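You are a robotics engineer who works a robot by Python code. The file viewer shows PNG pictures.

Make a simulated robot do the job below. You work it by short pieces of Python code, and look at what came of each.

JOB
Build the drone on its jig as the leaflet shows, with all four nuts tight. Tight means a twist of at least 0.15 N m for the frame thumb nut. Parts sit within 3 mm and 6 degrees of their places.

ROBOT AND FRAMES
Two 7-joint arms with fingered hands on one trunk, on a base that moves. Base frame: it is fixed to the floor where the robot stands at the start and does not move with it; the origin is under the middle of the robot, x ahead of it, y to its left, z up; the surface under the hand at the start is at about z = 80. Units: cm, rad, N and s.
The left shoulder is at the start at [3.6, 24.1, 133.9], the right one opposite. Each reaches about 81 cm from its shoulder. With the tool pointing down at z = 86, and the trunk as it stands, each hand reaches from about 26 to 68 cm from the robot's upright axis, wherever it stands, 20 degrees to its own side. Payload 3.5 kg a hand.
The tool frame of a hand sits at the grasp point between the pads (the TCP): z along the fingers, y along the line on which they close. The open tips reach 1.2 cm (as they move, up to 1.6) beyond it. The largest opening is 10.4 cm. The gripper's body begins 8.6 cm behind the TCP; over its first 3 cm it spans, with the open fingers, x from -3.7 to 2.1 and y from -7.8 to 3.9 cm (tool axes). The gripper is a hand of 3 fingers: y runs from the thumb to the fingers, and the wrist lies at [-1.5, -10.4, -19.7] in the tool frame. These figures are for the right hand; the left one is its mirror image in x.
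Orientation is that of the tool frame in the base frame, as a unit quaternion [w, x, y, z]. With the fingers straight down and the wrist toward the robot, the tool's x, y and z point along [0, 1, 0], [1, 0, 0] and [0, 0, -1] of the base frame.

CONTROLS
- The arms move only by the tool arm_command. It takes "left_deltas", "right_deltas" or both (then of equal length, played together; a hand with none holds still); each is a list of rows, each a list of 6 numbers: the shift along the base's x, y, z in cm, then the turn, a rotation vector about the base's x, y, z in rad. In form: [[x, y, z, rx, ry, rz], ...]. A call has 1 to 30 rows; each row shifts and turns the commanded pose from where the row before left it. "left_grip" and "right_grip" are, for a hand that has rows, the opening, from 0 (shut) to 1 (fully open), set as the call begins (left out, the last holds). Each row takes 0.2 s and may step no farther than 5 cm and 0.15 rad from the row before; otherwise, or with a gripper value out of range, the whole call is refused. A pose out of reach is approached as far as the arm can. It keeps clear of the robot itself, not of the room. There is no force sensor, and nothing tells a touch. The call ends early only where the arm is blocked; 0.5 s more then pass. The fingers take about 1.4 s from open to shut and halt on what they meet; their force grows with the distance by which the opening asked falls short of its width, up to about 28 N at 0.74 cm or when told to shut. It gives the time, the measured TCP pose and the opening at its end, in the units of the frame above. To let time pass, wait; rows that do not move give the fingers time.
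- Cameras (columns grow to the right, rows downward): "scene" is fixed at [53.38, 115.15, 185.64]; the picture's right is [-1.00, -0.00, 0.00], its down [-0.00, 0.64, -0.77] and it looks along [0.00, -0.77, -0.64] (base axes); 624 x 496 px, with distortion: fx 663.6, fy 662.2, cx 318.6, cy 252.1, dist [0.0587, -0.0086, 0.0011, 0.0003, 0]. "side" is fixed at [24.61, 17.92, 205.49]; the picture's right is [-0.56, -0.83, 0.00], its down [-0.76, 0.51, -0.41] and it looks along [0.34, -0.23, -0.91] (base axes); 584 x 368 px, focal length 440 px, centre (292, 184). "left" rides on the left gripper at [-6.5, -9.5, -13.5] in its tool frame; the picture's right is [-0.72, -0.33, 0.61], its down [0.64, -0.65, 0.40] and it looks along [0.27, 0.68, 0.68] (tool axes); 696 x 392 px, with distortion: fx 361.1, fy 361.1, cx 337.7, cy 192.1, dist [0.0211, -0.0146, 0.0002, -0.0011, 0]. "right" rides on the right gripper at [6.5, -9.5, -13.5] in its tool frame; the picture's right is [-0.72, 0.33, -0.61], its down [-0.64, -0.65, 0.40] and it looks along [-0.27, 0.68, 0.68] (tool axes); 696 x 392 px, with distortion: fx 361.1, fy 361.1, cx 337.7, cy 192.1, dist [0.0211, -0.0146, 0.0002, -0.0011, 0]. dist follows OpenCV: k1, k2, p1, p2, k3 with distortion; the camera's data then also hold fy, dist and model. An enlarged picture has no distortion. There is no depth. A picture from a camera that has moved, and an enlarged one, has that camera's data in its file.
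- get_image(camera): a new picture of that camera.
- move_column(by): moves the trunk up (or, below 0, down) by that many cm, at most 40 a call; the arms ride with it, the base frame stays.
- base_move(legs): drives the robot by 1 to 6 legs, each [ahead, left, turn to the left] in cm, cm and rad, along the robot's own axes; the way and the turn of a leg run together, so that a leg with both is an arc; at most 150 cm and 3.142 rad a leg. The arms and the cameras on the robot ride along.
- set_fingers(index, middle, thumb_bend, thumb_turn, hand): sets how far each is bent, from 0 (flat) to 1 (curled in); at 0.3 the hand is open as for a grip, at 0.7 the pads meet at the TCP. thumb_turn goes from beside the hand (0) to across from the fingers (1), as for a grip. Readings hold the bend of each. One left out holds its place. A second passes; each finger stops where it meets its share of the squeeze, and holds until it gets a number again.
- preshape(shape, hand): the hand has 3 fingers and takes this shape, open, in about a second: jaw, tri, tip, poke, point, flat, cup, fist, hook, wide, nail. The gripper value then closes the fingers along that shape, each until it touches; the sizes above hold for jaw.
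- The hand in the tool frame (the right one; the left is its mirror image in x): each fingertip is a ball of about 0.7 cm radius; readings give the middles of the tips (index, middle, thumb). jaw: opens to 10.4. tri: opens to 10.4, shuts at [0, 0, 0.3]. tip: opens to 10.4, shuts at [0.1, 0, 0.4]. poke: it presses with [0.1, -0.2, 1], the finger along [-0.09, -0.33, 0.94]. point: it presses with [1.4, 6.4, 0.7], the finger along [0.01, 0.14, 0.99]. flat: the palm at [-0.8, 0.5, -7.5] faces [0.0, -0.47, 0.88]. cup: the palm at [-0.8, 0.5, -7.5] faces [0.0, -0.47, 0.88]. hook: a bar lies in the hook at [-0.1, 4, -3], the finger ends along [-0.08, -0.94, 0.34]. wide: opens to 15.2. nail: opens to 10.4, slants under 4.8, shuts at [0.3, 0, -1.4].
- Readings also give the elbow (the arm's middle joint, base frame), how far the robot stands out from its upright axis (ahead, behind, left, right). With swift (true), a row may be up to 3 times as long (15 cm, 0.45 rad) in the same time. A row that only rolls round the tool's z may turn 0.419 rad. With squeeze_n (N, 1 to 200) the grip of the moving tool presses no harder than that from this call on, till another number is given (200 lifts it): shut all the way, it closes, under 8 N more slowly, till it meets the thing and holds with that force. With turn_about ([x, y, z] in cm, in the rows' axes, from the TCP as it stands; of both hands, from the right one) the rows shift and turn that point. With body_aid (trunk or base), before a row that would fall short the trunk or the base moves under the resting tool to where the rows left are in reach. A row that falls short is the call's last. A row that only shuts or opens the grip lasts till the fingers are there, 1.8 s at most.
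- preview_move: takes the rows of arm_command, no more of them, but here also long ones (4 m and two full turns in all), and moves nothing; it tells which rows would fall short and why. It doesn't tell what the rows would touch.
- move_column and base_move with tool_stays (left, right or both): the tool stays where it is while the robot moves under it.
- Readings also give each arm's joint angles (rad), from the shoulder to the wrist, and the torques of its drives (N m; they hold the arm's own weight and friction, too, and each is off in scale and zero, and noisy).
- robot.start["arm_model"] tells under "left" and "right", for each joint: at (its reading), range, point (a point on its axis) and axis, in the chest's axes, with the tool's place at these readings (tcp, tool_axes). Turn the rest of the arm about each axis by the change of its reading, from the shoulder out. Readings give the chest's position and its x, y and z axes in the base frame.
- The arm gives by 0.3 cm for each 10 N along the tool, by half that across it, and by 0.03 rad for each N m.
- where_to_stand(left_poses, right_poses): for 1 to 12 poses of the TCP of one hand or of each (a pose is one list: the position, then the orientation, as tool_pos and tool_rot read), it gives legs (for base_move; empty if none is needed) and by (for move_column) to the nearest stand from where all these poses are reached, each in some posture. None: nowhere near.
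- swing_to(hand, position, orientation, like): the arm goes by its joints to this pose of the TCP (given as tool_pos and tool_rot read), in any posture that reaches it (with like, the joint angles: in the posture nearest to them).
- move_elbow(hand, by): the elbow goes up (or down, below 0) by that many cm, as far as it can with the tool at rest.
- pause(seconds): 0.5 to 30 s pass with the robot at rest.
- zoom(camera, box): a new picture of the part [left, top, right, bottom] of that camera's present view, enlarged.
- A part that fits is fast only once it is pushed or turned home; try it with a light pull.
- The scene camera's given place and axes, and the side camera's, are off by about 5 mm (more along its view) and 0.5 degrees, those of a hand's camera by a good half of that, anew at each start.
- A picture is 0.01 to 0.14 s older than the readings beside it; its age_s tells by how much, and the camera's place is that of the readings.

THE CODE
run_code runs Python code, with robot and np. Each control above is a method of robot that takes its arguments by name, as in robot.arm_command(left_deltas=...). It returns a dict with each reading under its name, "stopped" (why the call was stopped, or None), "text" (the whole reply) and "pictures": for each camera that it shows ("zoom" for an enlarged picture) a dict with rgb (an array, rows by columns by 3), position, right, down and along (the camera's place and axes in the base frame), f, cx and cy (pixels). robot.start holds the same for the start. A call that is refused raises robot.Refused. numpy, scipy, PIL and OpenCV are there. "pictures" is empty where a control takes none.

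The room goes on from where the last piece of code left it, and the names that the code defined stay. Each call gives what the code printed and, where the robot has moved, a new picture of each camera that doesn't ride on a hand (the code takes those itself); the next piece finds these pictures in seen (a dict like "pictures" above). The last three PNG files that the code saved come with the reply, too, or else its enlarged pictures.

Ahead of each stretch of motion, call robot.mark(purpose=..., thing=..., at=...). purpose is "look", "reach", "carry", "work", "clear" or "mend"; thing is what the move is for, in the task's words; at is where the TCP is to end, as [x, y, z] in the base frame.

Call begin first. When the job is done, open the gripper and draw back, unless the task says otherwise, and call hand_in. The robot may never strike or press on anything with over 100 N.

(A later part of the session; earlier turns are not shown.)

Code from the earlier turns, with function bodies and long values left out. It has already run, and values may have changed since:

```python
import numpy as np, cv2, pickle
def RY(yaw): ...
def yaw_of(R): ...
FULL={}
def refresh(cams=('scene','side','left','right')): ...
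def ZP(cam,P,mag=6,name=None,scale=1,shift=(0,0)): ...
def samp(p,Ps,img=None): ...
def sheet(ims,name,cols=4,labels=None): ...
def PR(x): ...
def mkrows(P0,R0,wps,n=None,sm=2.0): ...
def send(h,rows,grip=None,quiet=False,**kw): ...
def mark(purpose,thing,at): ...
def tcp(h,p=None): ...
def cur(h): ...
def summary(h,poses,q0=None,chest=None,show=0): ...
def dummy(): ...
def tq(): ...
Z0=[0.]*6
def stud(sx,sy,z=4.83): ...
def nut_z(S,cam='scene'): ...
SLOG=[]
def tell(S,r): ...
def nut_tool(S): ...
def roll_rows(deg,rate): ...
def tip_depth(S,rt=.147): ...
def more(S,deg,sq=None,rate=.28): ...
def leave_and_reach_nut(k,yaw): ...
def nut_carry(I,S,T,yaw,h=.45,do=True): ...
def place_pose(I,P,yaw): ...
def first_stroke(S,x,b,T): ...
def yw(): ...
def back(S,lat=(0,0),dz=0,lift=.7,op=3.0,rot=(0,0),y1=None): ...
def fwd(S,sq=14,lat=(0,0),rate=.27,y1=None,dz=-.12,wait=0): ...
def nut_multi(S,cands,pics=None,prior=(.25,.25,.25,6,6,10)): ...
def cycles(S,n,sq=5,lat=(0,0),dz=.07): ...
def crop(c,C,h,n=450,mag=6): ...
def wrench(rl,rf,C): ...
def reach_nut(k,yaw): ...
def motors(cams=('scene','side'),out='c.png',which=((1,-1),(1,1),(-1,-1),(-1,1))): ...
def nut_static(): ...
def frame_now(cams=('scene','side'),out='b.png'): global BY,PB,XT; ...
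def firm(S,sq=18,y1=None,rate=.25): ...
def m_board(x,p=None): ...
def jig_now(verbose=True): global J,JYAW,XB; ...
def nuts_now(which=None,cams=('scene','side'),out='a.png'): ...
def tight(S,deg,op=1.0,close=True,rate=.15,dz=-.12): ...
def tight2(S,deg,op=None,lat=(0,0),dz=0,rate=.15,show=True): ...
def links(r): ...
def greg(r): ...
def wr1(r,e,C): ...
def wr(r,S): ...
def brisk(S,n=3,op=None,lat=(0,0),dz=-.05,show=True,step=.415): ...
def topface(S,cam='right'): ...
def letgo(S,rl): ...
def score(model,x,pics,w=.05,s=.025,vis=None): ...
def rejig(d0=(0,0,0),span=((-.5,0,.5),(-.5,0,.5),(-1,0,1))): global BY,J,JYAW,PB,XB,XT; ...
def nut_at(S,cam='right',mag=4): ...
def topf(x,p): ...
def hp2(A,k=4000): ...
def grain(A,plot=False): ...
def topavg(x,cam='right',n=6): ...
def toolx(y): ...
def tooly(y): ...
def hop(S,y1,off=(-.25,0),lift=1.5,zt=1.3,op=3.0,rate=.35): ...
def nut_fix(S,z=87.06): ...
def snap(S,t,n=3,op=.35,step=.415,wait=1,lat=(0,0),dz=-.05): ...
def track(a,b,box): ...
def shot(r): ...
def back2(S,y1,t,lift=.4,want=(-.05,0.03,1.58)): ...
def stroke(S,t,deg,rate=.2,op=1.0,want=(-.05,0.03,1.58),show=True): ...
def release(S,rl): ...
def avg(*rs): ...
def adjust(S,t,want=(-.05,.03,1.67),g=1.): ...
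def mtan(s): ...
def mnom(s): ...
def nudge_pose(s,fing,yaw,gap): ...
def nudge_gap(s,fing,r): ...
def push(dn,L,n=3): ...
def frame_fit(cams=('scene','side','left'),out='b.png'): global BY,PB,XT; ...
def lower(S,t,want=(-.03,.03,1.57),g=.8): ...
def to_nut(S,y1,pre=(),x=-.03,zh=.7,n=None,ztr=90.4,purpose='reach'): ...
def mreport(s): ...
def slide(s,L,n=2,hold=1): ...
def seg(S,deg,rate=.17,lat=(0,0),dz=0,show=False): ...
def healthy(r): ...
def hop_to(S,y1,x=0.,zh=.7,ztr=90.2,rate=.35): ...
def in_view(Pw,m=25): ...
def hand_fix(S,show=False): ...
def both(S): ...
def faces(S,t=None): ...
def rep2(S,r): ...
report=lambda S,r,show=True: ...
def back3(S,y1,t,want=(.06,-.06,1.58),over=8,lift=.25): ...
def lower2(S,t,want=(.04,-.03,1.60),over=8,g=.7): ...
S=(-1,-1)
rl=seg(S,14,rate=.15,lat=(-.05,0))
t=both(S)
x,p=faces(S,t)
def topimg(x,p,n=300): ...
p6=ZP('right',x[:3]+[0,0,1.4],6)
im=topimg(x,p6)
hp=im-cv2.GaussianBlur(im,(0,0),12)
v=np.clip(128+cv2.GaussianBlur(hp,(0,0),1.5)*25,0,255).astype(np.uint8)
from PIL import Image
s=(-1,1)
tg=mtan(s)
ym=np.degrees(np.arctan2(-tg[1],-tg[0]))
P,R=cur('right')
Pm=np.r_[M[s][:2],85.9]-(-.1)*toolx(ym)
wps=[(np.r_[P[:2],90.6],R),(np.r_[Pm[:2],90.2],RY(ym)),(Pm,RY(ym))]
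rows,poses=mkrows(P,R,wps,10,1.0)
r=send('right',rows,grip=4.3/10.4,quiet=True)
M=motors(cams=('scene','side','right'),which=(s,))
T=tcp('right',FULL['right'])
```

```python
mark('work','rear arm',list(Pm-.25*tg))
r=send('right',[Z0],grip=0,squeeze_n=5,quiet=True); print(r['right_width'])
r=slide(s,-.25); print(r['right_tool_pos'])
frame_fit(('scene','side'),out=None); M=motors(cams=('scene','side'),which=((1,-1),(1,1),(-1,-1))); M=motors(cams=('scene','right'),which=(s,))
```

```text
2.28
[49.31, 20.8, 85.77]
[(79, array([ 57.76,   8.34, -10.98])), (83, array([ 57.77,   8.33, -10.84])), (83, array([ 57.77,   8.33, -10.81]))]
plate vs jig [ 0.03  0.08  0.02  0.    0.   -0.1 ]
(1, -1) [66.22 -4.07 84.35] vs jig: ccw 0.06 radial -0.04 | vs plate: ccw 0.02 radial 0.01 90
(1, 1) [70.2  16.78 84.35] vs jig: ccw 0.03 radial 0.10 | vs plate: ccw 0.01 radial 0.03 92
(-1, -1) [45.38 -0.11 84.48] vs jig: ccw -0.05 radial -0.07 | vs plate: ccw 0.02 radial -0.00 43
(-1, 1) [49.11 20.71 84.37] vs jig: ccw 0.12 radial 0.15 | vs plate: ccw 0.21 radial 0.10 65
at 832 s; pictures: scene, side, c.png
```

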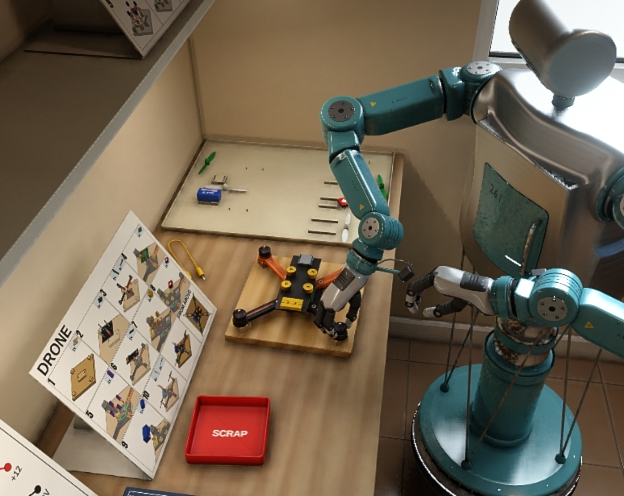

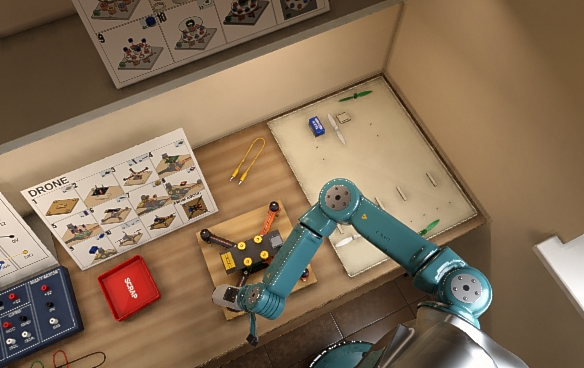

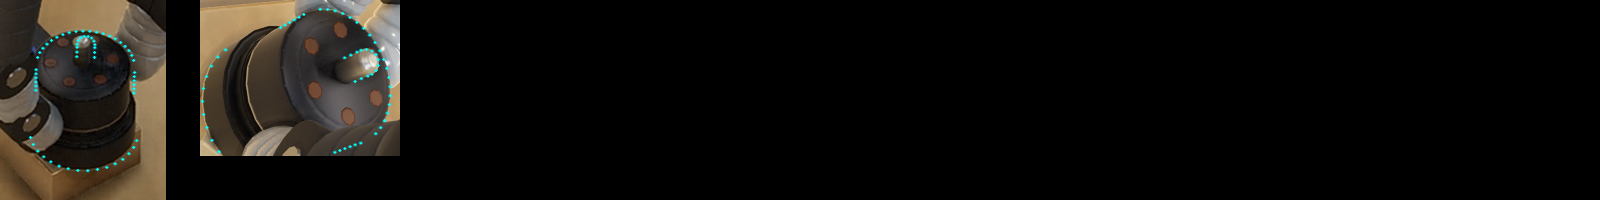

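```python
def shaft_xy(s,cam='scene',z=87.15):
    refresh((cam,)); c=np.r_[mnom(s)[:2],z]; p=ZP(cam,c,6); s_=np.linspace(-.8,.8,161); X,Y=np.meshgrid(s_,s_)
    g=samp(p,c+X[...,None]*np.array([1,0,0.])+Y[...,None]*np.array([0,1,0.]),p['rgb'].astype(np.float32).min(2)); m=g>.55*np.percentile(g,99.5)
    n,lab,st,ce=cv2.connectedComponentsWithStats(m.astype(np.uint8)); k=1+np.argmin([np.hypot(*(ce[i]-80))+(1e3 if st[i,4]<60 else 0) for i in range(1,n)])
    return c[:2]+(ce[k]-80)*.01,st[k,4]
r=slide(s,-.3); print(r['right_tool_pos'],r['right_width'])
frame_fit(('scene','side'),out=None); M=motors(cams=('scene','side'),which=((1,-1),(1,1),(-1,-1))); M=motors(cams=('scene',),which=(s,))
for s_ in((1,-1),(1,1),(-1,-1),(-1,1)):
    c,a=shaft_xy(s_); print(s_,(c-mnom(s_)[:2]).round(2),a)
```

```text
[49.42, 21.02, 85.74] 2.08
[(80, array([ 57.74,   8.34, -11.42])), (87, array([ 57.75,   8.34, -11.25])), (85, array([ 57.75,   8.34, -11.24]))]
plate vs jig [ 0.01  0.08  0.02  0.    0.   -0.53]
(1, -1) [66.09 -4.12 84.35] vs jig: ccw -0.07 radial -0.07 | vs plate: ccw 0.01 radial -0.00 85
(1, 1) [70.24 16.71 84.36] vs jig: ccw -0.06 radial 0.08 | vs plate: ccw 0.02 radial 0.03 90
(-1, -1) [45.33 -0.03 84.31] vs jig: ccw -0.14 radial -0.08 | vs plate: ccw 0.06 radial -0.02 49
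(-1, 1) [49.34 20.77 84.32] vs jig: ccw -0.11 radial 0.07 | vs plate: ccw 0.08 radial 0.00 42
(1, -1) [-0.02  0.08] 1077
(1, 1) [0.   0.05] 789
(-1, -1) [-0.12 -0.13] 623
(-1, 1) [-0.06  0.  ] 832
at 832 s; pictures: scene, side, c.png
```

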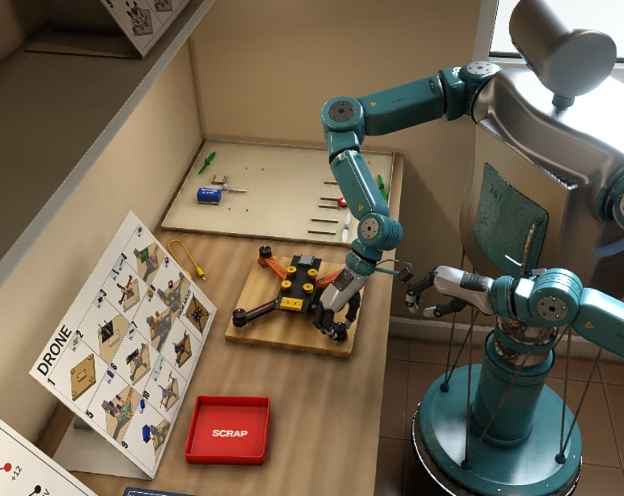

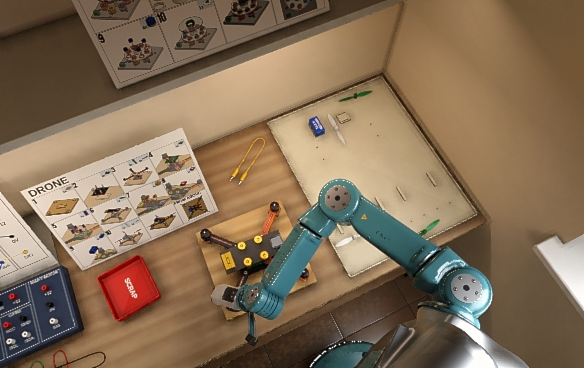

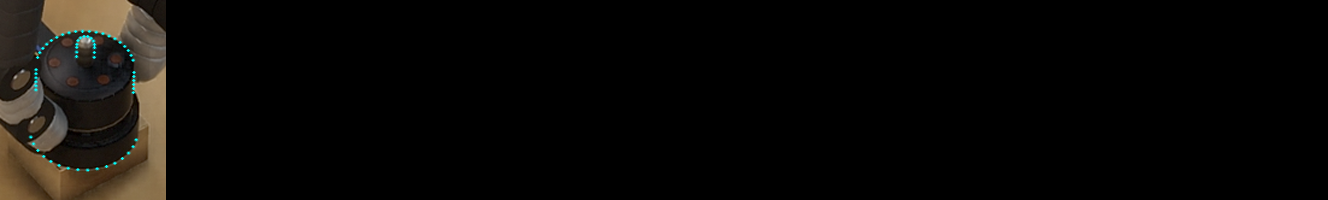

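```python
r=slide(s,-.08,n=1,hold=0); r=send('right',[Z0],grip=4.0/10.4,quiet=True)
frame_fit(('scene','side'),out=None); M=motors(cams=('scene','right'),which=(s,))
S=(-1,1); P,R=cur('right'); y1=156
Pt=np.r_[stud(*S)[:2],87.06+1.6+.7]-.02*toolx(y1)
wps=[(np.r_[P[:2],89.2],R),(np.r_[P[:2]*.6+Pt[:2]*.4,90.6],RY(80)),(np.r_[Pt[:2],90.5],RY(130)),(Pt,RY(y1))]
rows,poses=mkrows(P,R,wps,None,1.0); print(len(rows),np.array([np.r_[p,yaw_of(r_)] for p,r_ in poses]).round(1).tolist()); sm_=summary('right',poses)
```

```text
[(78, array([ 57.74,   8.33, -11.36])), (80, array([ 57.74,   8.34, -11.31])), (87, array([ 57.75,   8.34, -11.15]))]
plate vs jig [ 0.01  0.08  0.02  0.    0.   -0.44]
(-1, 1) [49.29 20.67 84.27] vs jig: ccw -0.01 radial 0.01 | vs plate: ccw 0.16 radial -0.05 86
19 [[49.5, 20.9, 87.7, 34.4], [49.8, 20.5, 89.3, 38.9], [50.2, 19.9, 89.6, 46.0], [50.6, 19.3, 89.8, 53.1], [51.0, 18.7, 90.0, 60.2], [51.4, 18.1, 90.2, 67.3], [51.7, 17.5, 90.4, 74.4], [52.2, 16.8, 90.6, 81.5], [52.7, 16.0, 90.6, 88.6], [53.3, 15.2, 90.6, 95.7], [53.8, 14.3, 90.6, 102.8], [54.3, 13.5, 90.5, 109.9], [54.9, 12.7, 90.5, 117.0], [55.4, 11.9, 90.5, 124.1], [55.8, 11.2, 90.4, 131.2], [55.9, 11.2, 90.1, 138.3], [55.9, 11.2, 89.8, 145.4], [55.9, 11.2, 89.5, 152.5], [55.9, 11.2, 89.4, 156.0]]
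minElbZ 115 roomElb 29.3 roomWr 21.4 chest 21.3 jm [1.2 0.8 0.5 0.7 0.6 0.5 1.2] err 0.000 maxstep 0.36 end [ 1.56  0.37 -1.7   0.92  2.21 -1.49 -1.84] [ 49. -13. 115.]
at 834 s; pictures: scene, side, c.png
```

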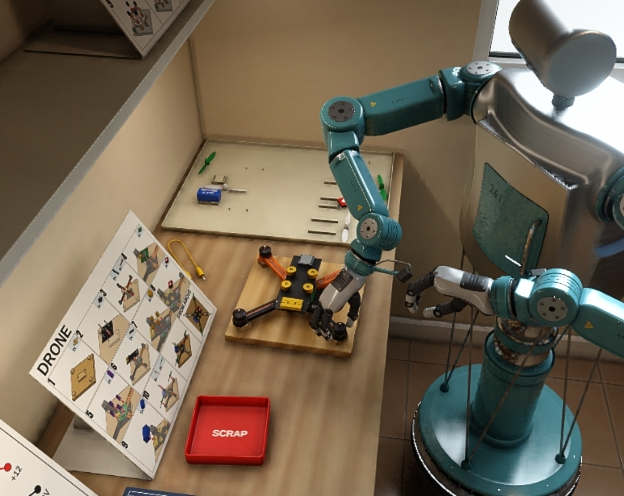

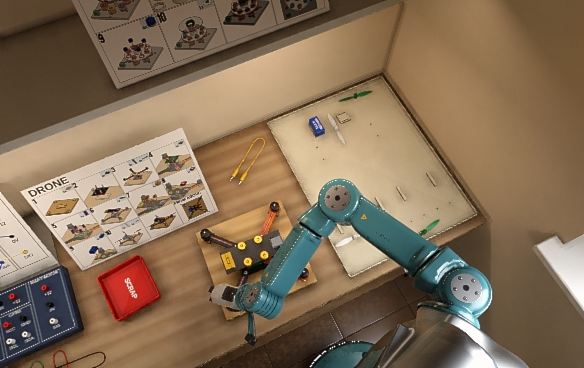

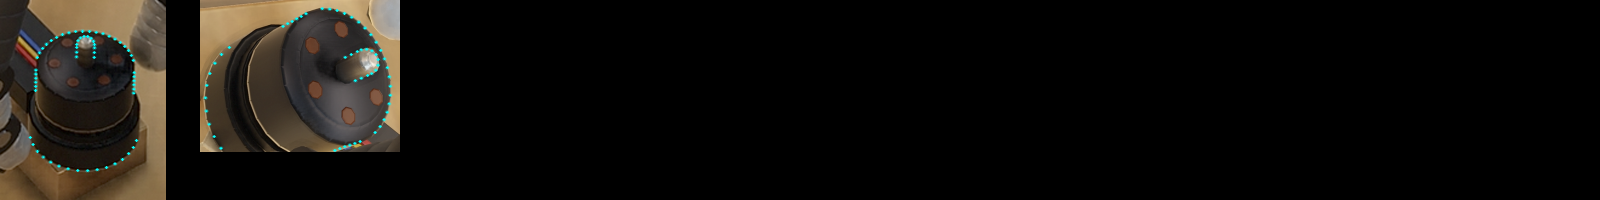

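```python
for k in range(2):
    M=motors(cams=('scene','side'),which=((1,-1),(1,1),(-1,-1))); M=motors(cams=('scene',),which=(s,))
    for s_ in((1,-1),(1,1),(-1,-1),(-1,1)):
        c,a=shaft_xy(s_); print(s_,(c-mnom(s_)[:2]).round(2),'ccw %.2f'%((c-mnom(s_)[:2])@mtan(s_)[:2]),a)
```

```text
(1, -1) [66.1  -4.12 84.35] vs jig: ccw -0.06 radial -0.06 | vs plate: ccw -0.00 radial 0.00 84
(1, 1) [70.23 16.71 84.36] vs jig: ccw -0.05 radial 0.08 | vs plate: ccw -0.00 radial 0.03 90
(-1, -1) [45.32 -0.04 84.35] vs jig: ccw -0.14 radial -0.07 | vs plate: ccw 0.04 radial -0.02 51
(-1, 1) [49.29 20.72 84.33] vs jig: ccw -0.04 radial 0.06 | vs plate: ccw 0.13 radial -0.00 45
(1, -1) [-0.03  0.06] ccw 0.01 1114
(1, 1) [-0.    0.03] ccw 0.02 830
(-1, -1) [ 0.06 -0.03] ccw 0.06 586
(-1, 1) [-0.09 -0.01] ccw 0.08 958
(1, -1) [66.1  -4.12 84.35] vs jig: ccw -0.06 radial -0.06 | vs plate: ccw -0.00 radial 0.00 85
(1, 1) [70.23 16.7  84.36] vs jig: ccw -0.06 radial 0.08 | vs plate: ccw -0.01 radial 0.03 89
(-1, -1) [45.31 -0.03 84.39] vs jig: ccw -0.15 radial -0.06 | vs plate: ccw 0.03 radial -0.01 53
(-1, 1) [49.29 20.72 84.33] vs jig: ccw -0.04 radial 0.06 | vs plate: ccw 0.13 radial -0.01 45
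(1, -1) [-0.03  0.06] ccw 0.01 1113
(1, 1) [-0.    0.03] ccw 0.02 834
(-1, -1) [ 0.06 -0.03] ccw 0.06 582
(-1, 1) [-0.09 -0.01] ccw 0.08 977
at 834 s; pictures: c.png
```

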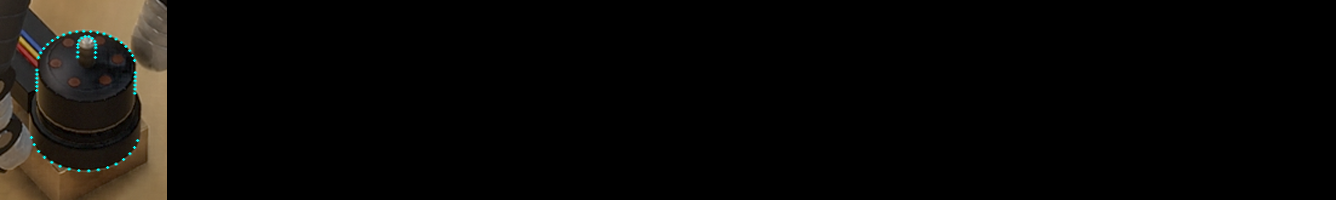

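```python
mark('reach','frame thumb nut',list(Pt-[0,0,.7]))
r=send('right',rows[:2],quiet=True) if False else None
r=send('right',rows,grip=3.6/10.4,quiet=True); tell(S,r); t=both(S); print(t); dummy()
```

```text
t 838.0 tcp-stud [ 0.1  -0.09  2.38] ang [  0.2   0.  156. ] w 3.71 elb 115 q6 -1.52 tq [0.5, -0.23, 0.02] 
(-1, 1) right xyz [55.78 11.06 87.16] faces world 20.1 [(34, np.float64(20.4)), (36, np.float64(20.1)), (36, np.float64(20.1))]
   in tool [0.04 0.22 2.41]  by stud [-0.03  0.12  2.41]
   hand_fix [0.06 0.2  2.42] rot [ 0.62  0.31 -0.22] [(202, np.float64(88.46)), (201, np.float64(88.46)), (203, np.float64(88.46))] ['nut', 'nut', 'nut', 'nut', 'sock', 'sock']
[0.049 0.209 2.415]
at 838 s; pictures: scene, side, z.png
```

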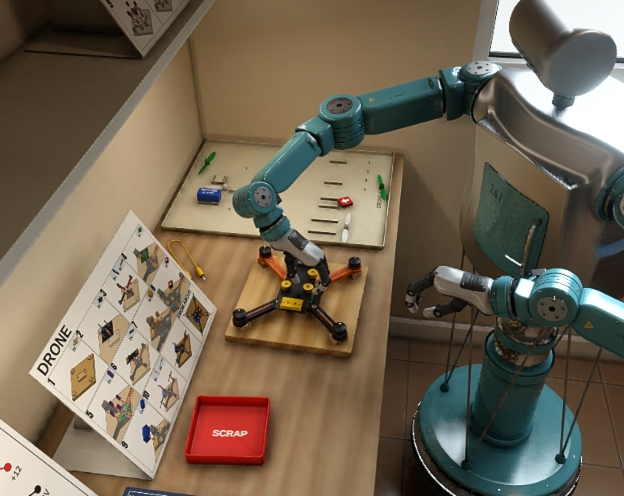

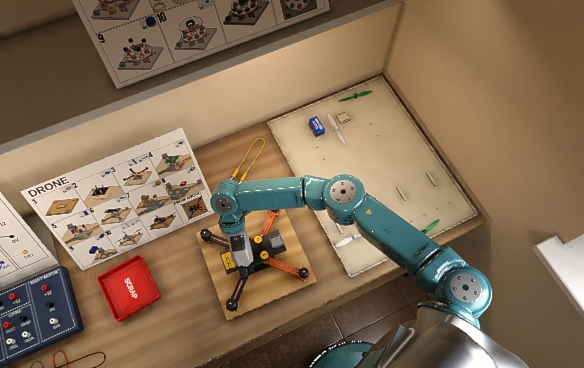

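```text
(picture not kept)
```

```python
def lower2(S,t,want=(.04,-.03,1.60),over=8,g=.7):
    P,R=cur('right'); l=R@np.r_[t[0]-want[0],t[1]-want[1],0]*g; dz=want[2]-t[2]; a=-float(np.radians(over))
    r=send('right',[[float(l[0]),float(l[1]),float(dz*.6),0,0,a*.6],[0,0,float(dz*.4),0,0,a*.4]],grip=3.0/10.4,quiet=True); SLOG.append(('open',S,r)); tell(S,r); wr(r,S); return both(S)
t=lower2(S,t,want=(.02,0,1.67),over=6,g=.7); print(t); dummy()
```

```text
t 838.8 tcp-stud [-0.05  0.04  1.6 ] ang [ -0.3  -0.  150.1] w 3.14 elb 114 q6 -1.44 tq [0.67, -0.19, 0.0] 
   Ftool [ 0.2  0.3 -0.2] cw -0.06+-0.06
(-1, 1) right xyz [55.81 11.19 87.12] faces world 19.4 [(35, np.float64(19.0)), (35, np.float64(19.4)), (35, np.float64(19.4))]
   in tool [-0.03  0.04  1.63]  by stud [ 0.01 -0.06  1.63]
   hand_fix [ 0.02 -0.02  1.59] rot [ 0.31 -0.25 -0.29] [(149, np.float64(88.51)), (149, np.float64(88.51)), (150, np.float64(88.51))] ['nut', 'nut', 'nut', 'sock', 'sock']
[-0.007  0.009  1.61 ]
at 839 s; pictures: scene, side, z.png
```

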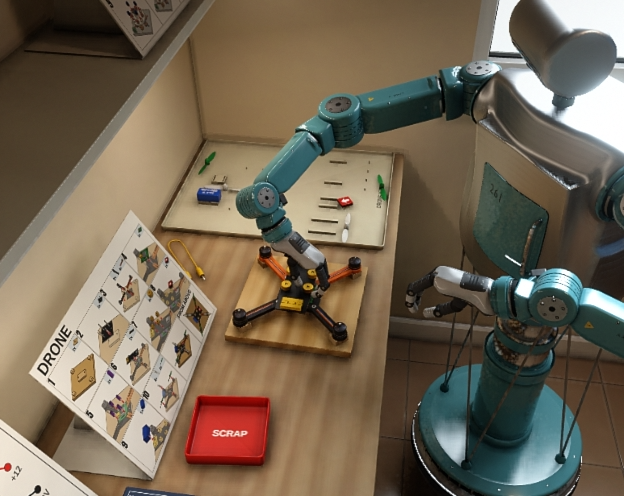

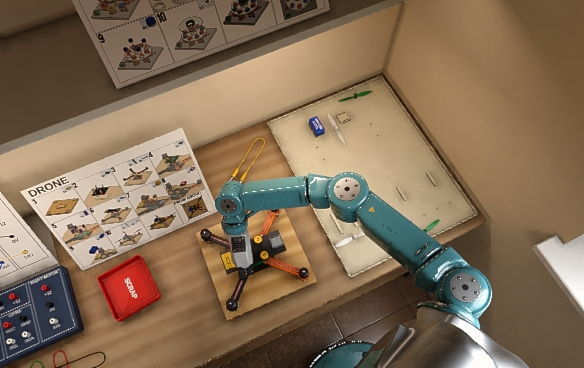

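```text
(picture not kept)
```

```python
mark('work','frame thumb nut',list(cur('right')[0]))
rl=stroke(S,t,105,rate=.2,op=1.0,want=(.0,.0,1.68))
```

```text
t 842.8 tcp-stud [0.05 0.07 1.67] ang [ 0.3  0.1 45.1] w 1.42 elb 118 q6 -0.87 tq [-0.4, 1.27, 0.3] 
   tips [[0.68, 1.31, 0.49], [-1.06, 1.09, 0.23], [-0.13, -1.63, 0.23]]
   Ftool [ 4.1  2.3 -0.6] cw 0.04+-0.06
   hand_fix [-0.08 -0.06  1.71] rot [ 0.07 -0.09 -0.37] [(77, np.float64(88.44)), (76, np.float64(88.45)), (79, np.float64(88.45))] ['nut', 'nut', 'nut', 'sock']
   faces 13.5 [(20, np.float64(15.0)), (20, np.float64(11.8)), (24, np.float64(13.5)), (21, np.float64(13.2))]
at 843 s; pictures: scene, side, a.png
```

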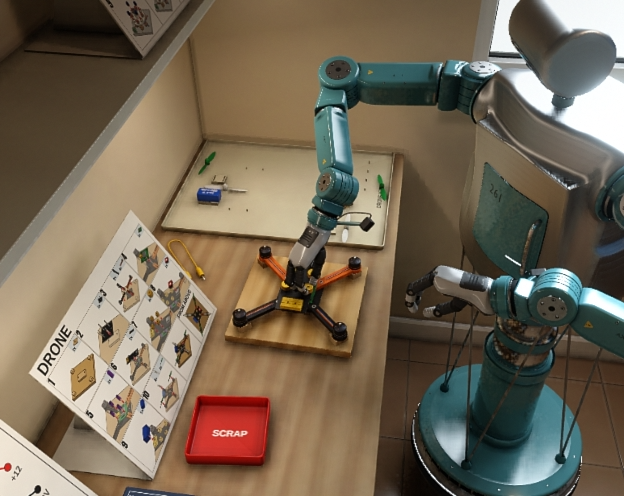

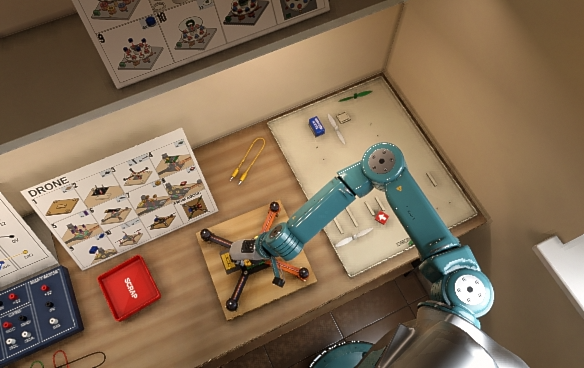

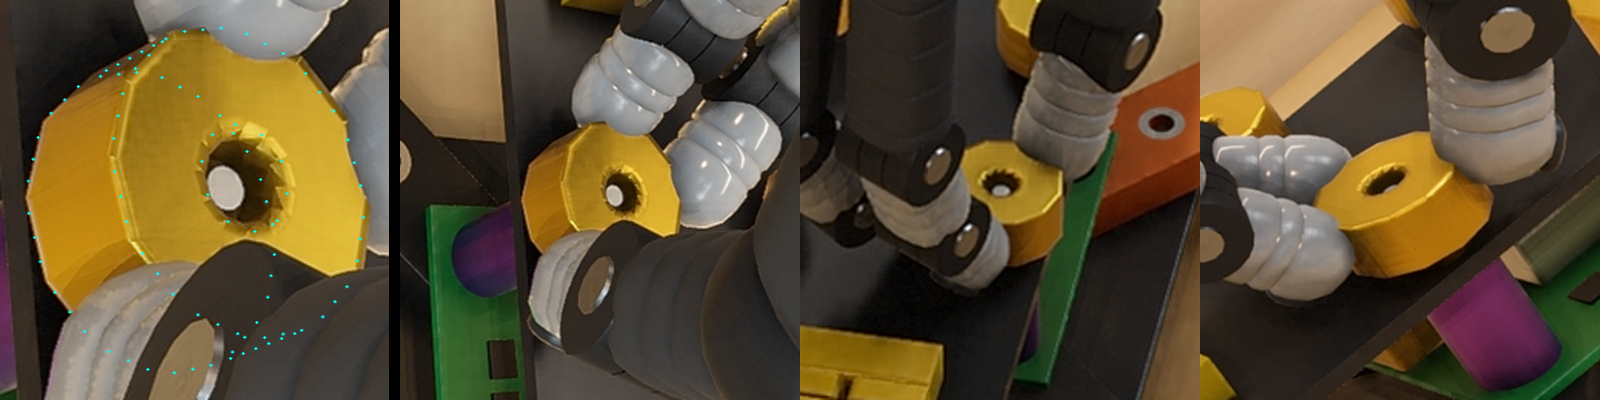

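```python
rl=seg(S,52,rate=.2,lat=(-.12,-.08),dz=-.02)
```

```text
t 844.5 tcp-stud [0.01 0.21 1.61] ang [ 0.2 -0.2 -6.9] w 1.39 elb 116 q6 -1.58 tq [-1.29, 1.03, 0.34] 
   tips [[0.52, 1.37, 0.42], [-1.09, 1.14, 0.35], [-0.02, -1.57, 0.31]]
   Ftool [ 6.3  0.3 -0.6] cw 0.02+-0.06
   hand_fix [-0.11 -0.02  1.71] rot [ 0.03 -0.04 -0.39] [(142, np.float64(88.37)), (145, np.float64(88.4)), (108, np.float64(88.55))] ['nut', 'nut', 'nut', 'nut', 'sock', 'sock']
   faces 19.9 [(20, np.float64(19.9)), (16, np.float64(18.3)), (14, np.float64(15.5)), (17, np.float64(22.2))]
at 845 s; pictures: scene, side, a.png
```

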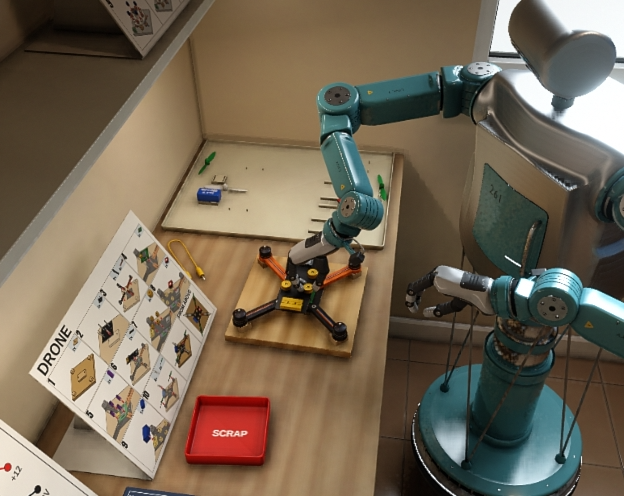

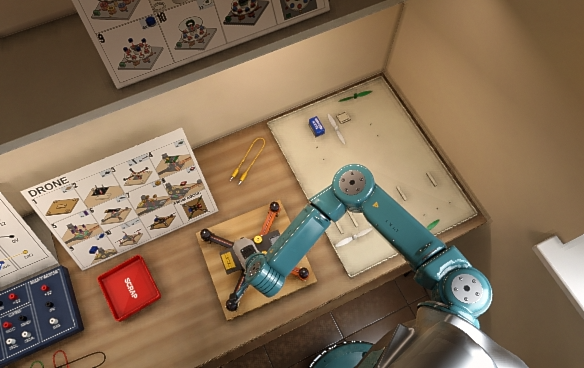

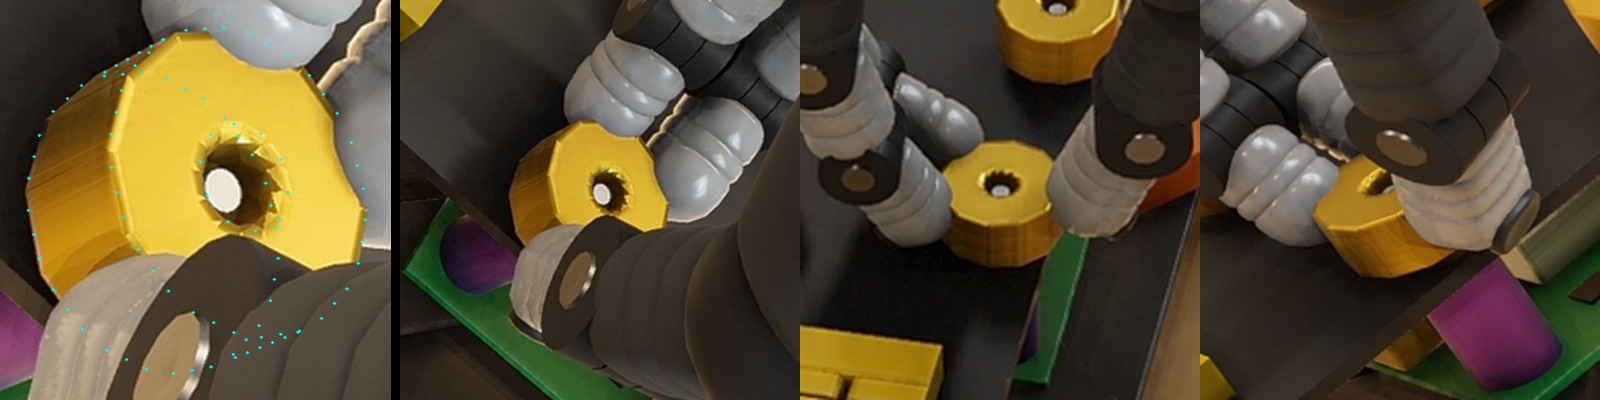

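```python
mark('reach','frame thumb nut',list(cur('right')[0]))
t=release(S,rl); frame_fit(('scene','side'),out=None); t=both(S); print(t); d,_,im=tip_depth(S); o=nuts_now(cams=('scene',),out='b.png'); sheet([im],'a.png',1)
```

```text
dtau [ 0.98 -1.44  2.26  0.8  -0.8   1.29  0.35] F [0.7 6.5 0.9] twist cw 0.087 +- 0.074 res [-1.   1.8  0.3  1.6 -0.8  0.2  0.2]
   Ftool [-0.3  0.5  0.4] cw -0.06+-0.06
(-1, 1) right xyz [55.82 11.2  87.14] faces world 18.0 [(29, np.float64(18.0)), (32, np.float64(17.9)), (32, np.float64(18.0))]
   in tool [-0.32 -0.01  1.7 ]  by stud [-0.32 -0.02  1.7 ]
[(78, array([ 57.72,   8.36, -11.41])), (79, array([ 57.72,   8.36, -11.39])), (79, array([ 57.73,   8.36, -11.34]))]
plate vs jig [-0.01  0.1   0.02  0.    0.   -0.62]
(-1, 1) right xyz [55.84 11.19 87.13] faces world 18.2 [(30, np.float64(18.2)), (34, np.float64(18.0)), (34, np.float64(18.2))]
   in tool [-0.32 -0.    1.7 ]  by stud [-0.29 -0.04  1.7 ]
   hand_fix [-0.35  0.03  1.77] rot [-0.18 -0.32  0.2 ] [(154, np.float64(88.26)), (155, np.float64(88.39)), (155, np.float64(88.39))] ['nut', 'nut', 'nut', 'nut', 'sock', 'sock']
[-0.335  0.014  1.736]
   in tool [-0.28 -0.07  1.62] faces: world 17.7 hand 24.7 [29, 32, 31]
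   tip depth 0.245 (far edge -0.065, width 0.31, side -0.01)
(1, 1) z 87.085 over plate -0.010 faces 14.0 xy [ 0.04 -0.01] 23
(1, -1) z 87.102 over plate 0.019 faces 21.7 xy [ 0.02 -0.01] 9
(-1, 1) z 87.076 over plate -0.033 faces 0.4 xy [ 0.02 -0.02] 38
(-1, -1) z 87.054 over plate -0.042 faces 16.1 xy [ 0.02 -0.01] 43
at 846 s; pictures: scene, side, b.png, a.png
```

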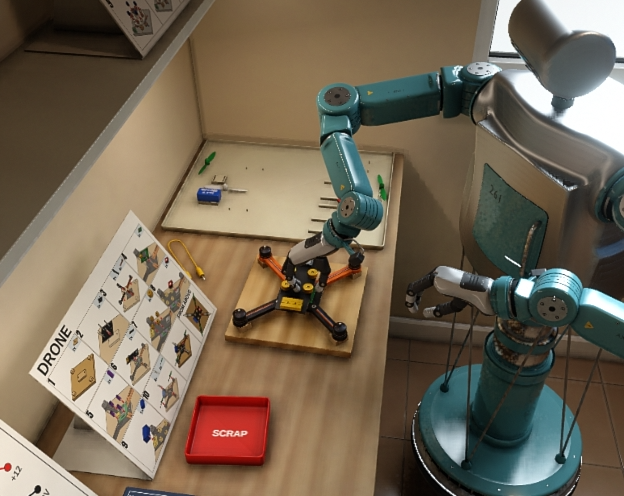

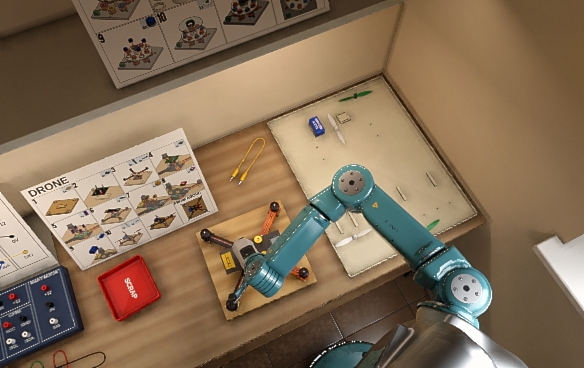

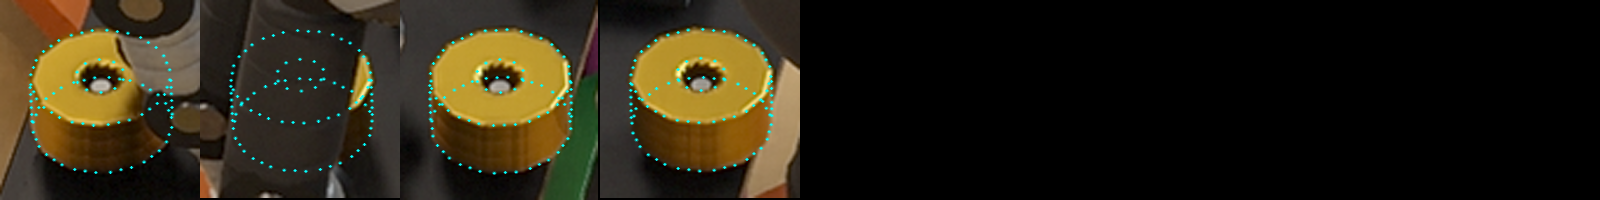

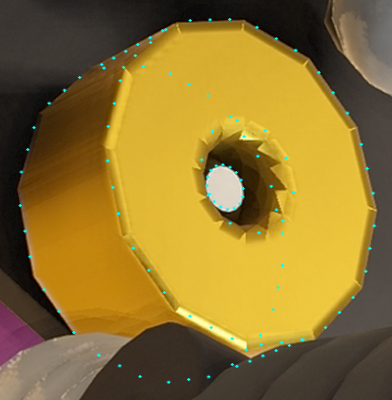

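```python
P,R=cur('right'); l=np.array([.04,.14,0]); tt=np.r_[(R.T@l)[:2],1.70]
t=back3(S,150,tt,want=(0,0,1.66),over=6); print(t); dummy()
```

```text
t 849.1 tcp-stud [-0.11  0.02  1.41] ang [  0.   0. 150.] w 3.06 elb 115 q6 -1.43 tq [0.49, -0.08, 0.02] 
   Ftool [-0.2 -0.2  0.3] cw -0.03+-0.06
(-1, 1) right xyz [55.83 11.16 86.94] faces world 18.4 [(35, np.float64(19.5)), (37, np.float64(18.2)), (38, np.float64(18.4))]
   in tool [ 0.05 -0.19  1.44]  by stud [-0.04 -0.11  1.44]
   hand_fix [-0.03 -0.06  1.65] rot [ 0.58  0.12 -0.22] [(159, np.float64(88.25)), (160, np.float64(88.25)), (161, np.float64(88.25))] ['nut', 'nut', 'nut', 'sock', 'sock']
[ 0.008 -0.126  1.546]
at 849 s; pictures: scene, side, z.png
```

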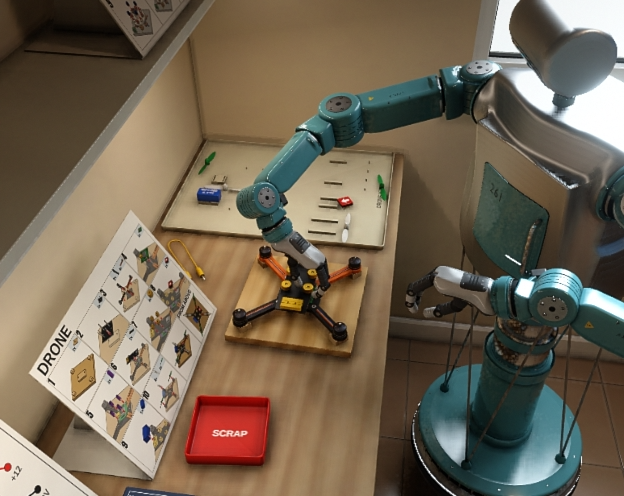

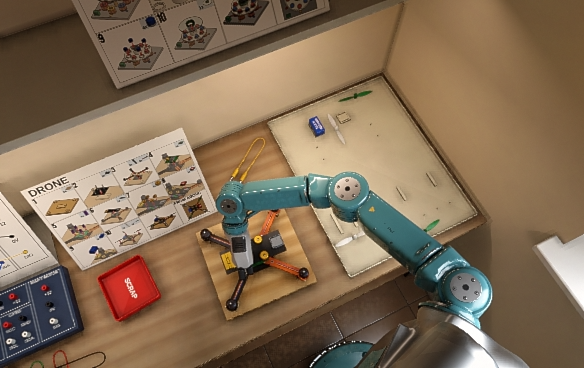

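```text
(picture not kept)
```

```python
def segw(S,deg,world=(0,0),lat=(0,0),dz=0,rate=.17):
    P,R=cur('right'); l=R.T@np.r_[world,0]; return seg(S,deg,rate,lat=(lat[0]+l[0],lat[1]+l[1]),dz=dz)
mark('work','frame thumb nut',list(cur('right')[0]))
rl=stroke(S,np.array([0.,-.09,1.60]),35,rate=.17,op=.6,want=(.02,-.03,1.65))
```

```text
t 851.7 tcp-stud [0.09 0.43 2.01] ang [ -0.1  -0.1 115. ] w 0.57 elb 116 q6 -0.95 tq [-0.09, -0.77, 0.11] 
   tips [[0.58, 1.02, 0.31], [-1.14, 1.01, 0.43], [-0.11, -0.48, 0.2]]
   Ftool [ 2.8 -3.2  4.6] cw 0.03+-0.06
   hand_fix [ 0.36 -0.22  1.53] rot [-0.28  0.08 -0.55] [(51, np.float64(88.66)), (50, np.float64(88.83)), (51, np.float64(88.7))] ['nut', 'nut', 'nut', 'sock']
   faces 7.6 [(8, np.float64(7.6)), (7, np.float64(8.1)), (5, np.float64(12.8)), (6, np.float64(15.0))]
at 852 s; pictures: scene, side, a.png
```

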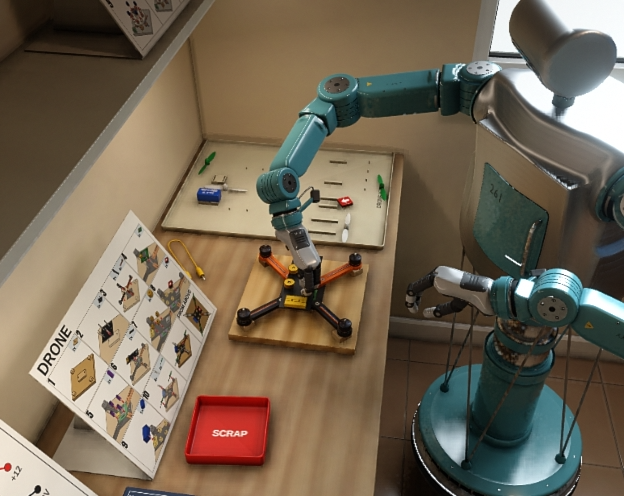

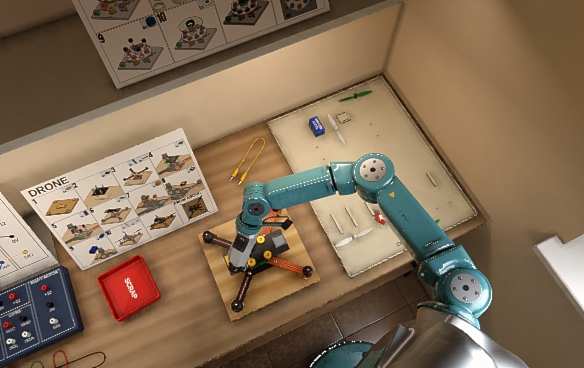

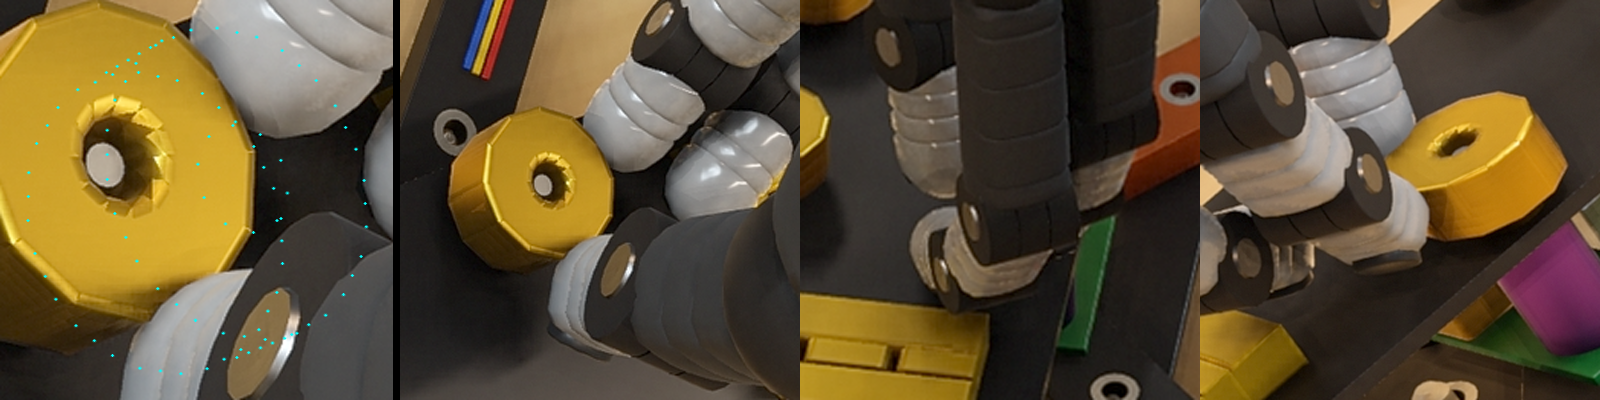

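```python
P,R=cur('right'); mark('mend','frame thumb nut',list(P+[0,0,1.4]))
r=send('right',[[0,0,1.0,0,0,0],[0,0,.8,0,0,0]],quiet=True); tell(S,r)
r=send('right',[Z0],grip=3.0/10.4,quiet=True); tell(S,r); print(r['right_fingertips'])
pics=rejig(span=((-1.6,-1.1,-.6),(-.9,-.4),(0,1,2,3))); frame_fit(('scene','side'),out='b.png'); M=motors(); t=both(S); print(t)
```

```text
t 852.7 tcp-stud [-0.11  0.04  3.47] ang [ -0.4  -0.1 115.1] w 0.66 elb 116 q6 -0.98 tq [0.58, 0.16, 0.06] 
t 853.7 tcp-stud [-0.1   0.04  3.44] ang [ -0.4  -0.1 115.1] w 2.88 elb 116 q6 -0.98 tq [0.51, 0.25, 0.04] 
[[0.51, 2.22, 0.42], [-1.09, 2.2, 0.39], [0.0, -2.34, 0.32]]
[(165, array([57.22,  7.66, -9.49])), (164, array([57.22,  7.66, -9.49])), (164, array([57.22,  7.66, -9.48]))]
jig moved in all [-0.36 -0.43] -1.09
[(60, array([57.21,  7.69, -9.48])), (78, array([57.2 ,  7.66, -8.74])), (76, array([57.2 ,  7.66, -8.69]))]
plate vs jig [-0.05 -0.    0.02  0.    0.    0.71]
(1, -1) [66.08 -4.47 84.34] vs jig: ccw 0.13 radial 0.00 | vs plate: ccw -0.01 radial 0.03 66
(1, 1) [69.34 16.52 84.36] vs jig: ccw 0.18 radial -0.01 | vs plate: ccw -0.04 radial 0.03 90
(-1, -1) [45.15 -1.23 84.36] vs jig: ccw 0.19 radial 0.02 | vs plate: ccw 0.04 radial -0.02 96
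(-1, 1) [48.24 19.68 84.33] vs jig: ccw 0.35 radial 0.02 | vs plate: ccw 0.12 radial -0.01 91
(-1, 1) right xyz [55.06 10.4  87.07] faces world 3.0 [(39, np.float64(3.0)), (38, np.float64(2.9)), (25, np.float64(26.1))]
   in tool [ 0.96 -0.43  3.48]  by stud [ 0.84 -0.5   3.48]
   hand_fix [ 0.96 -0.45  3.51] rot [-0.36  0.41 -0.53] [(111, np.float64(88.41)), (109, np.float64(88.41)), (111, np.float64(88.43))] ['nut', 'nut', 'nut', 'sock']
[ 0.963 -0.44   3.493]
at 854 s; pictures: scene, side, b.png, c.png
```

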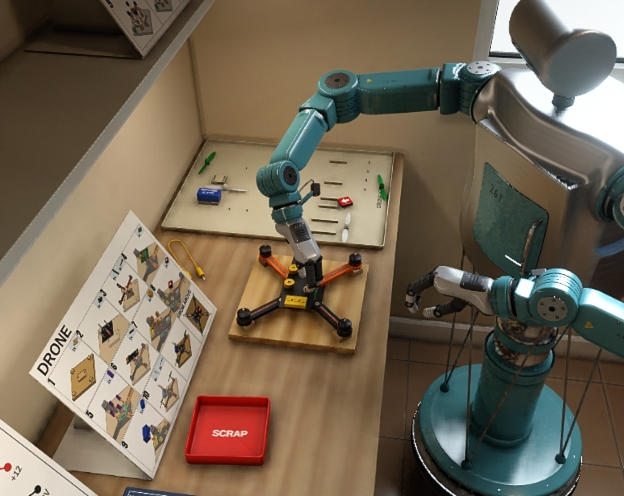

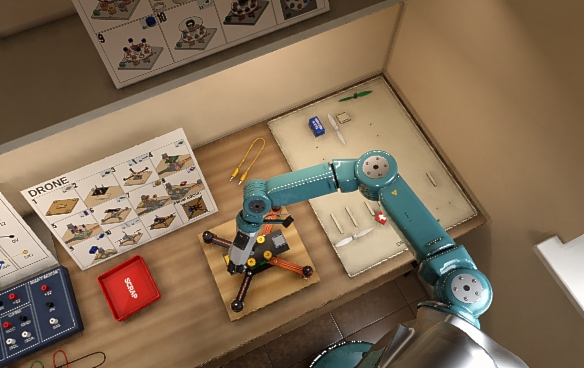

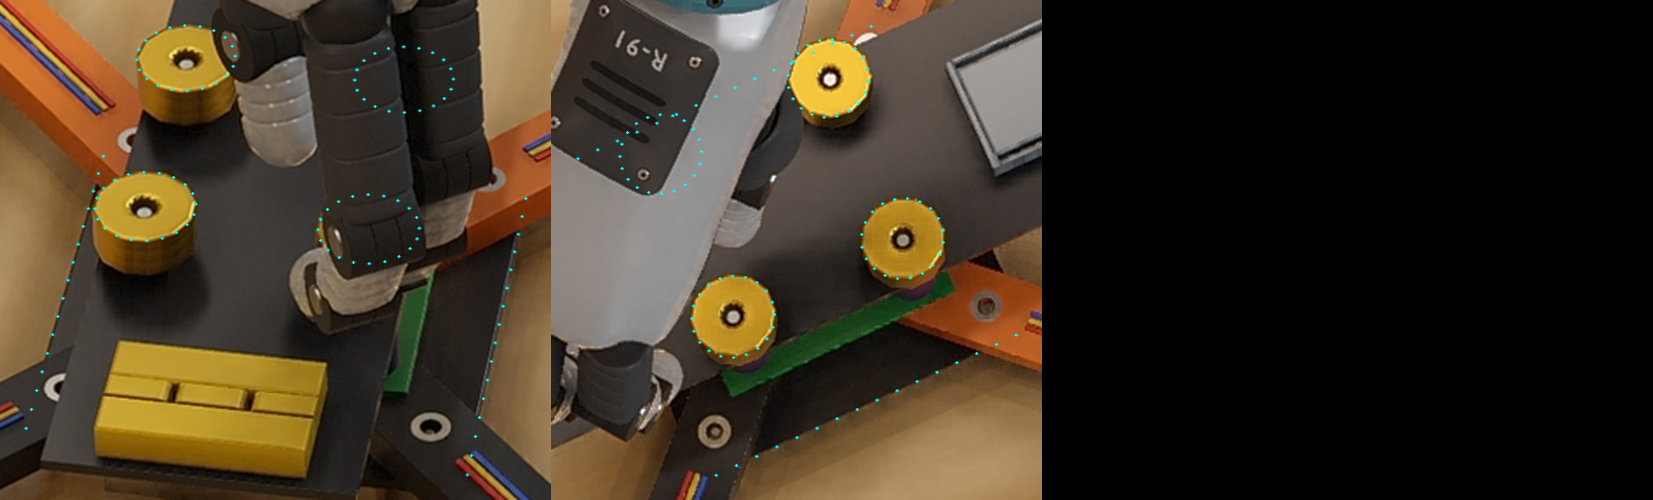

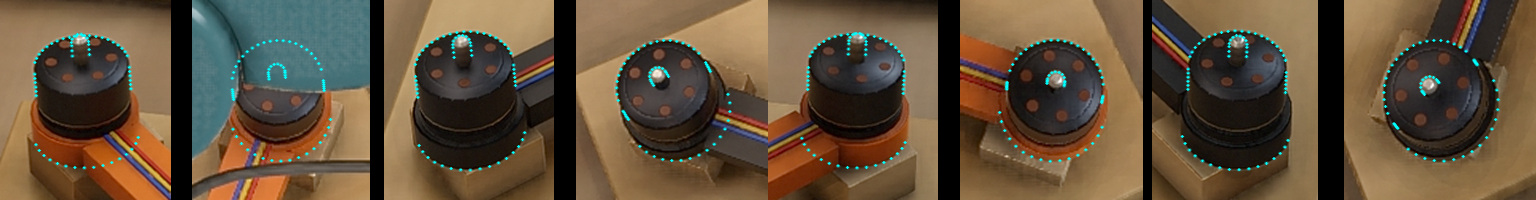

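```python
r=hop_to(S,156,x=0.02,zh=.8,ztr=90.2); t=both(S); print(t)
t=lower2(S,t,want=(.0,0,1.64),over=6,g=.7); print(t); dummy()
```

```text
t 855.4 tcp-stud [0.16 0.02 2.28] ang [  0.   -0.1 155.8] w 2.89 elb 115 q6 -1.50 tq [0.53, -0.16, 0.05] 
(-1, 1) right xyz [55.14 10.37 87.07] faces world 4.0 [(33, np.float64(4.0)), (33, np.float64(4.3)), (19, np.float64(26.7))]
   in tool [0.13 0.19 2.32]  by stud [0.09 0.14 2.32]
   hand_fix [0.11 0.21 2.39] rot [ 0.6   0.29 -0.31] [(205, np.float64(88.38)), (206, np.float64(88.39)), (205, np.float64(88.38))] ['nut', 'nut', 'nut', 'nut', 'sock', 'sock']
[0.119 0.198 2.355]
t 856.3 tcp-stud [ 0.14 -0.09  1.59] ang [ -0.2  -0.2 149.6] w 2.89 elb 115 q6 -1.40 tq [0.63, -0.25, 0.02] 
   Ftool [ 0.4 -0.3 -1.3] cw -0.06+-0.06
(-1, 1) right xyz [55.28 10.32 87.03] faces world 3.4 [(35, np.float64(3.4)), (35, np.float64(3.5)), (28, np.float64(27.6))]
   in tool [0.03 0.05 1.62]  by stud [-0.    0.18  1.62]
   hand_fix [-0.    0.11  1.74] rot [ 0.55  0.32 -0.36] [(194, np.float64(88.34)), (194, np.float64(88.34)), (195, np.float64(88.35))] ['nut', 'nut', 'nut', 'nut', 'sock', 'sock']
[0.014 0.076 1.68 ]
at 856 s; pictures: scene, side, z.png
```

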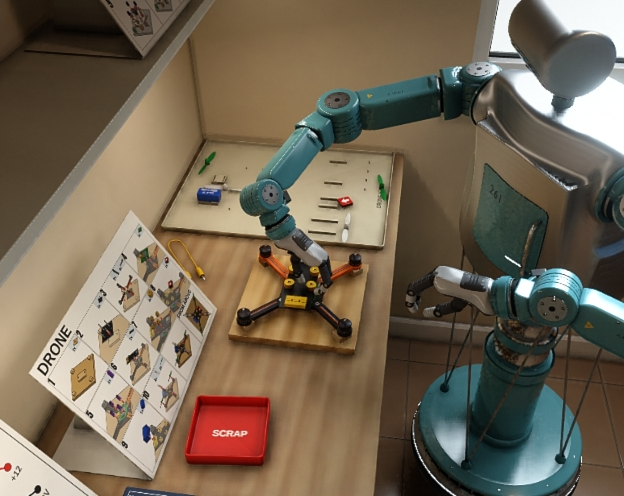

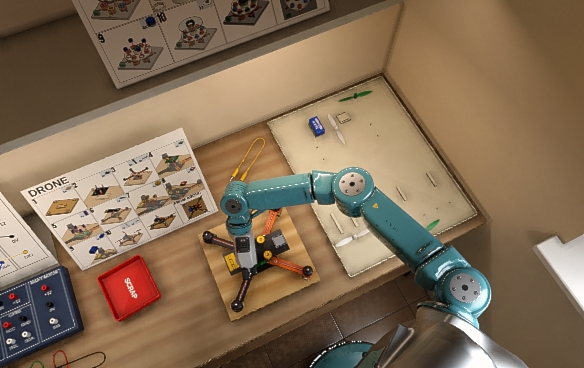

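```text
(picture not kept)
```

```python
mark('work','frame thumb nut',list(cur('right')[0]))
rl=stroke(S,np.array([.014,.07,1.66]),40,rate=.17,op=1.0,want=(-.07,.02,1.65))
```

```text
t 858.6 tcp-stud [-0.1   0.06  1.77] ang [ -0.1  -0.1 110. ] w 1.28 elb 116 q6 -0.86 tq [0.67, 0.17, 0.06] 
   tips [[0.59, 1.43, 0.4], [-1.16, 1.27, 0.46], [-0.11, -1.66, 0.29]]
   Ftool [ 0.8 -1.  -2.6] cw -0.05+-0.06
   hand_fix [-0.14  0.01  1.73] rot [-0.6   0.28 -0.76] [(61, np.float64(88.71)), (85, np.float64(88.49)), (88, np.float64(88.54))] ['nut', 'nut', 'nut', 'sock']
   faces 3.0 [(22, np.float64(2.3)), (21, np.float64(4.4)), (21, np.float64(9.9)), (23, np.float64(3.0))]
at 859 s; pictures: scene, side, a.png
```

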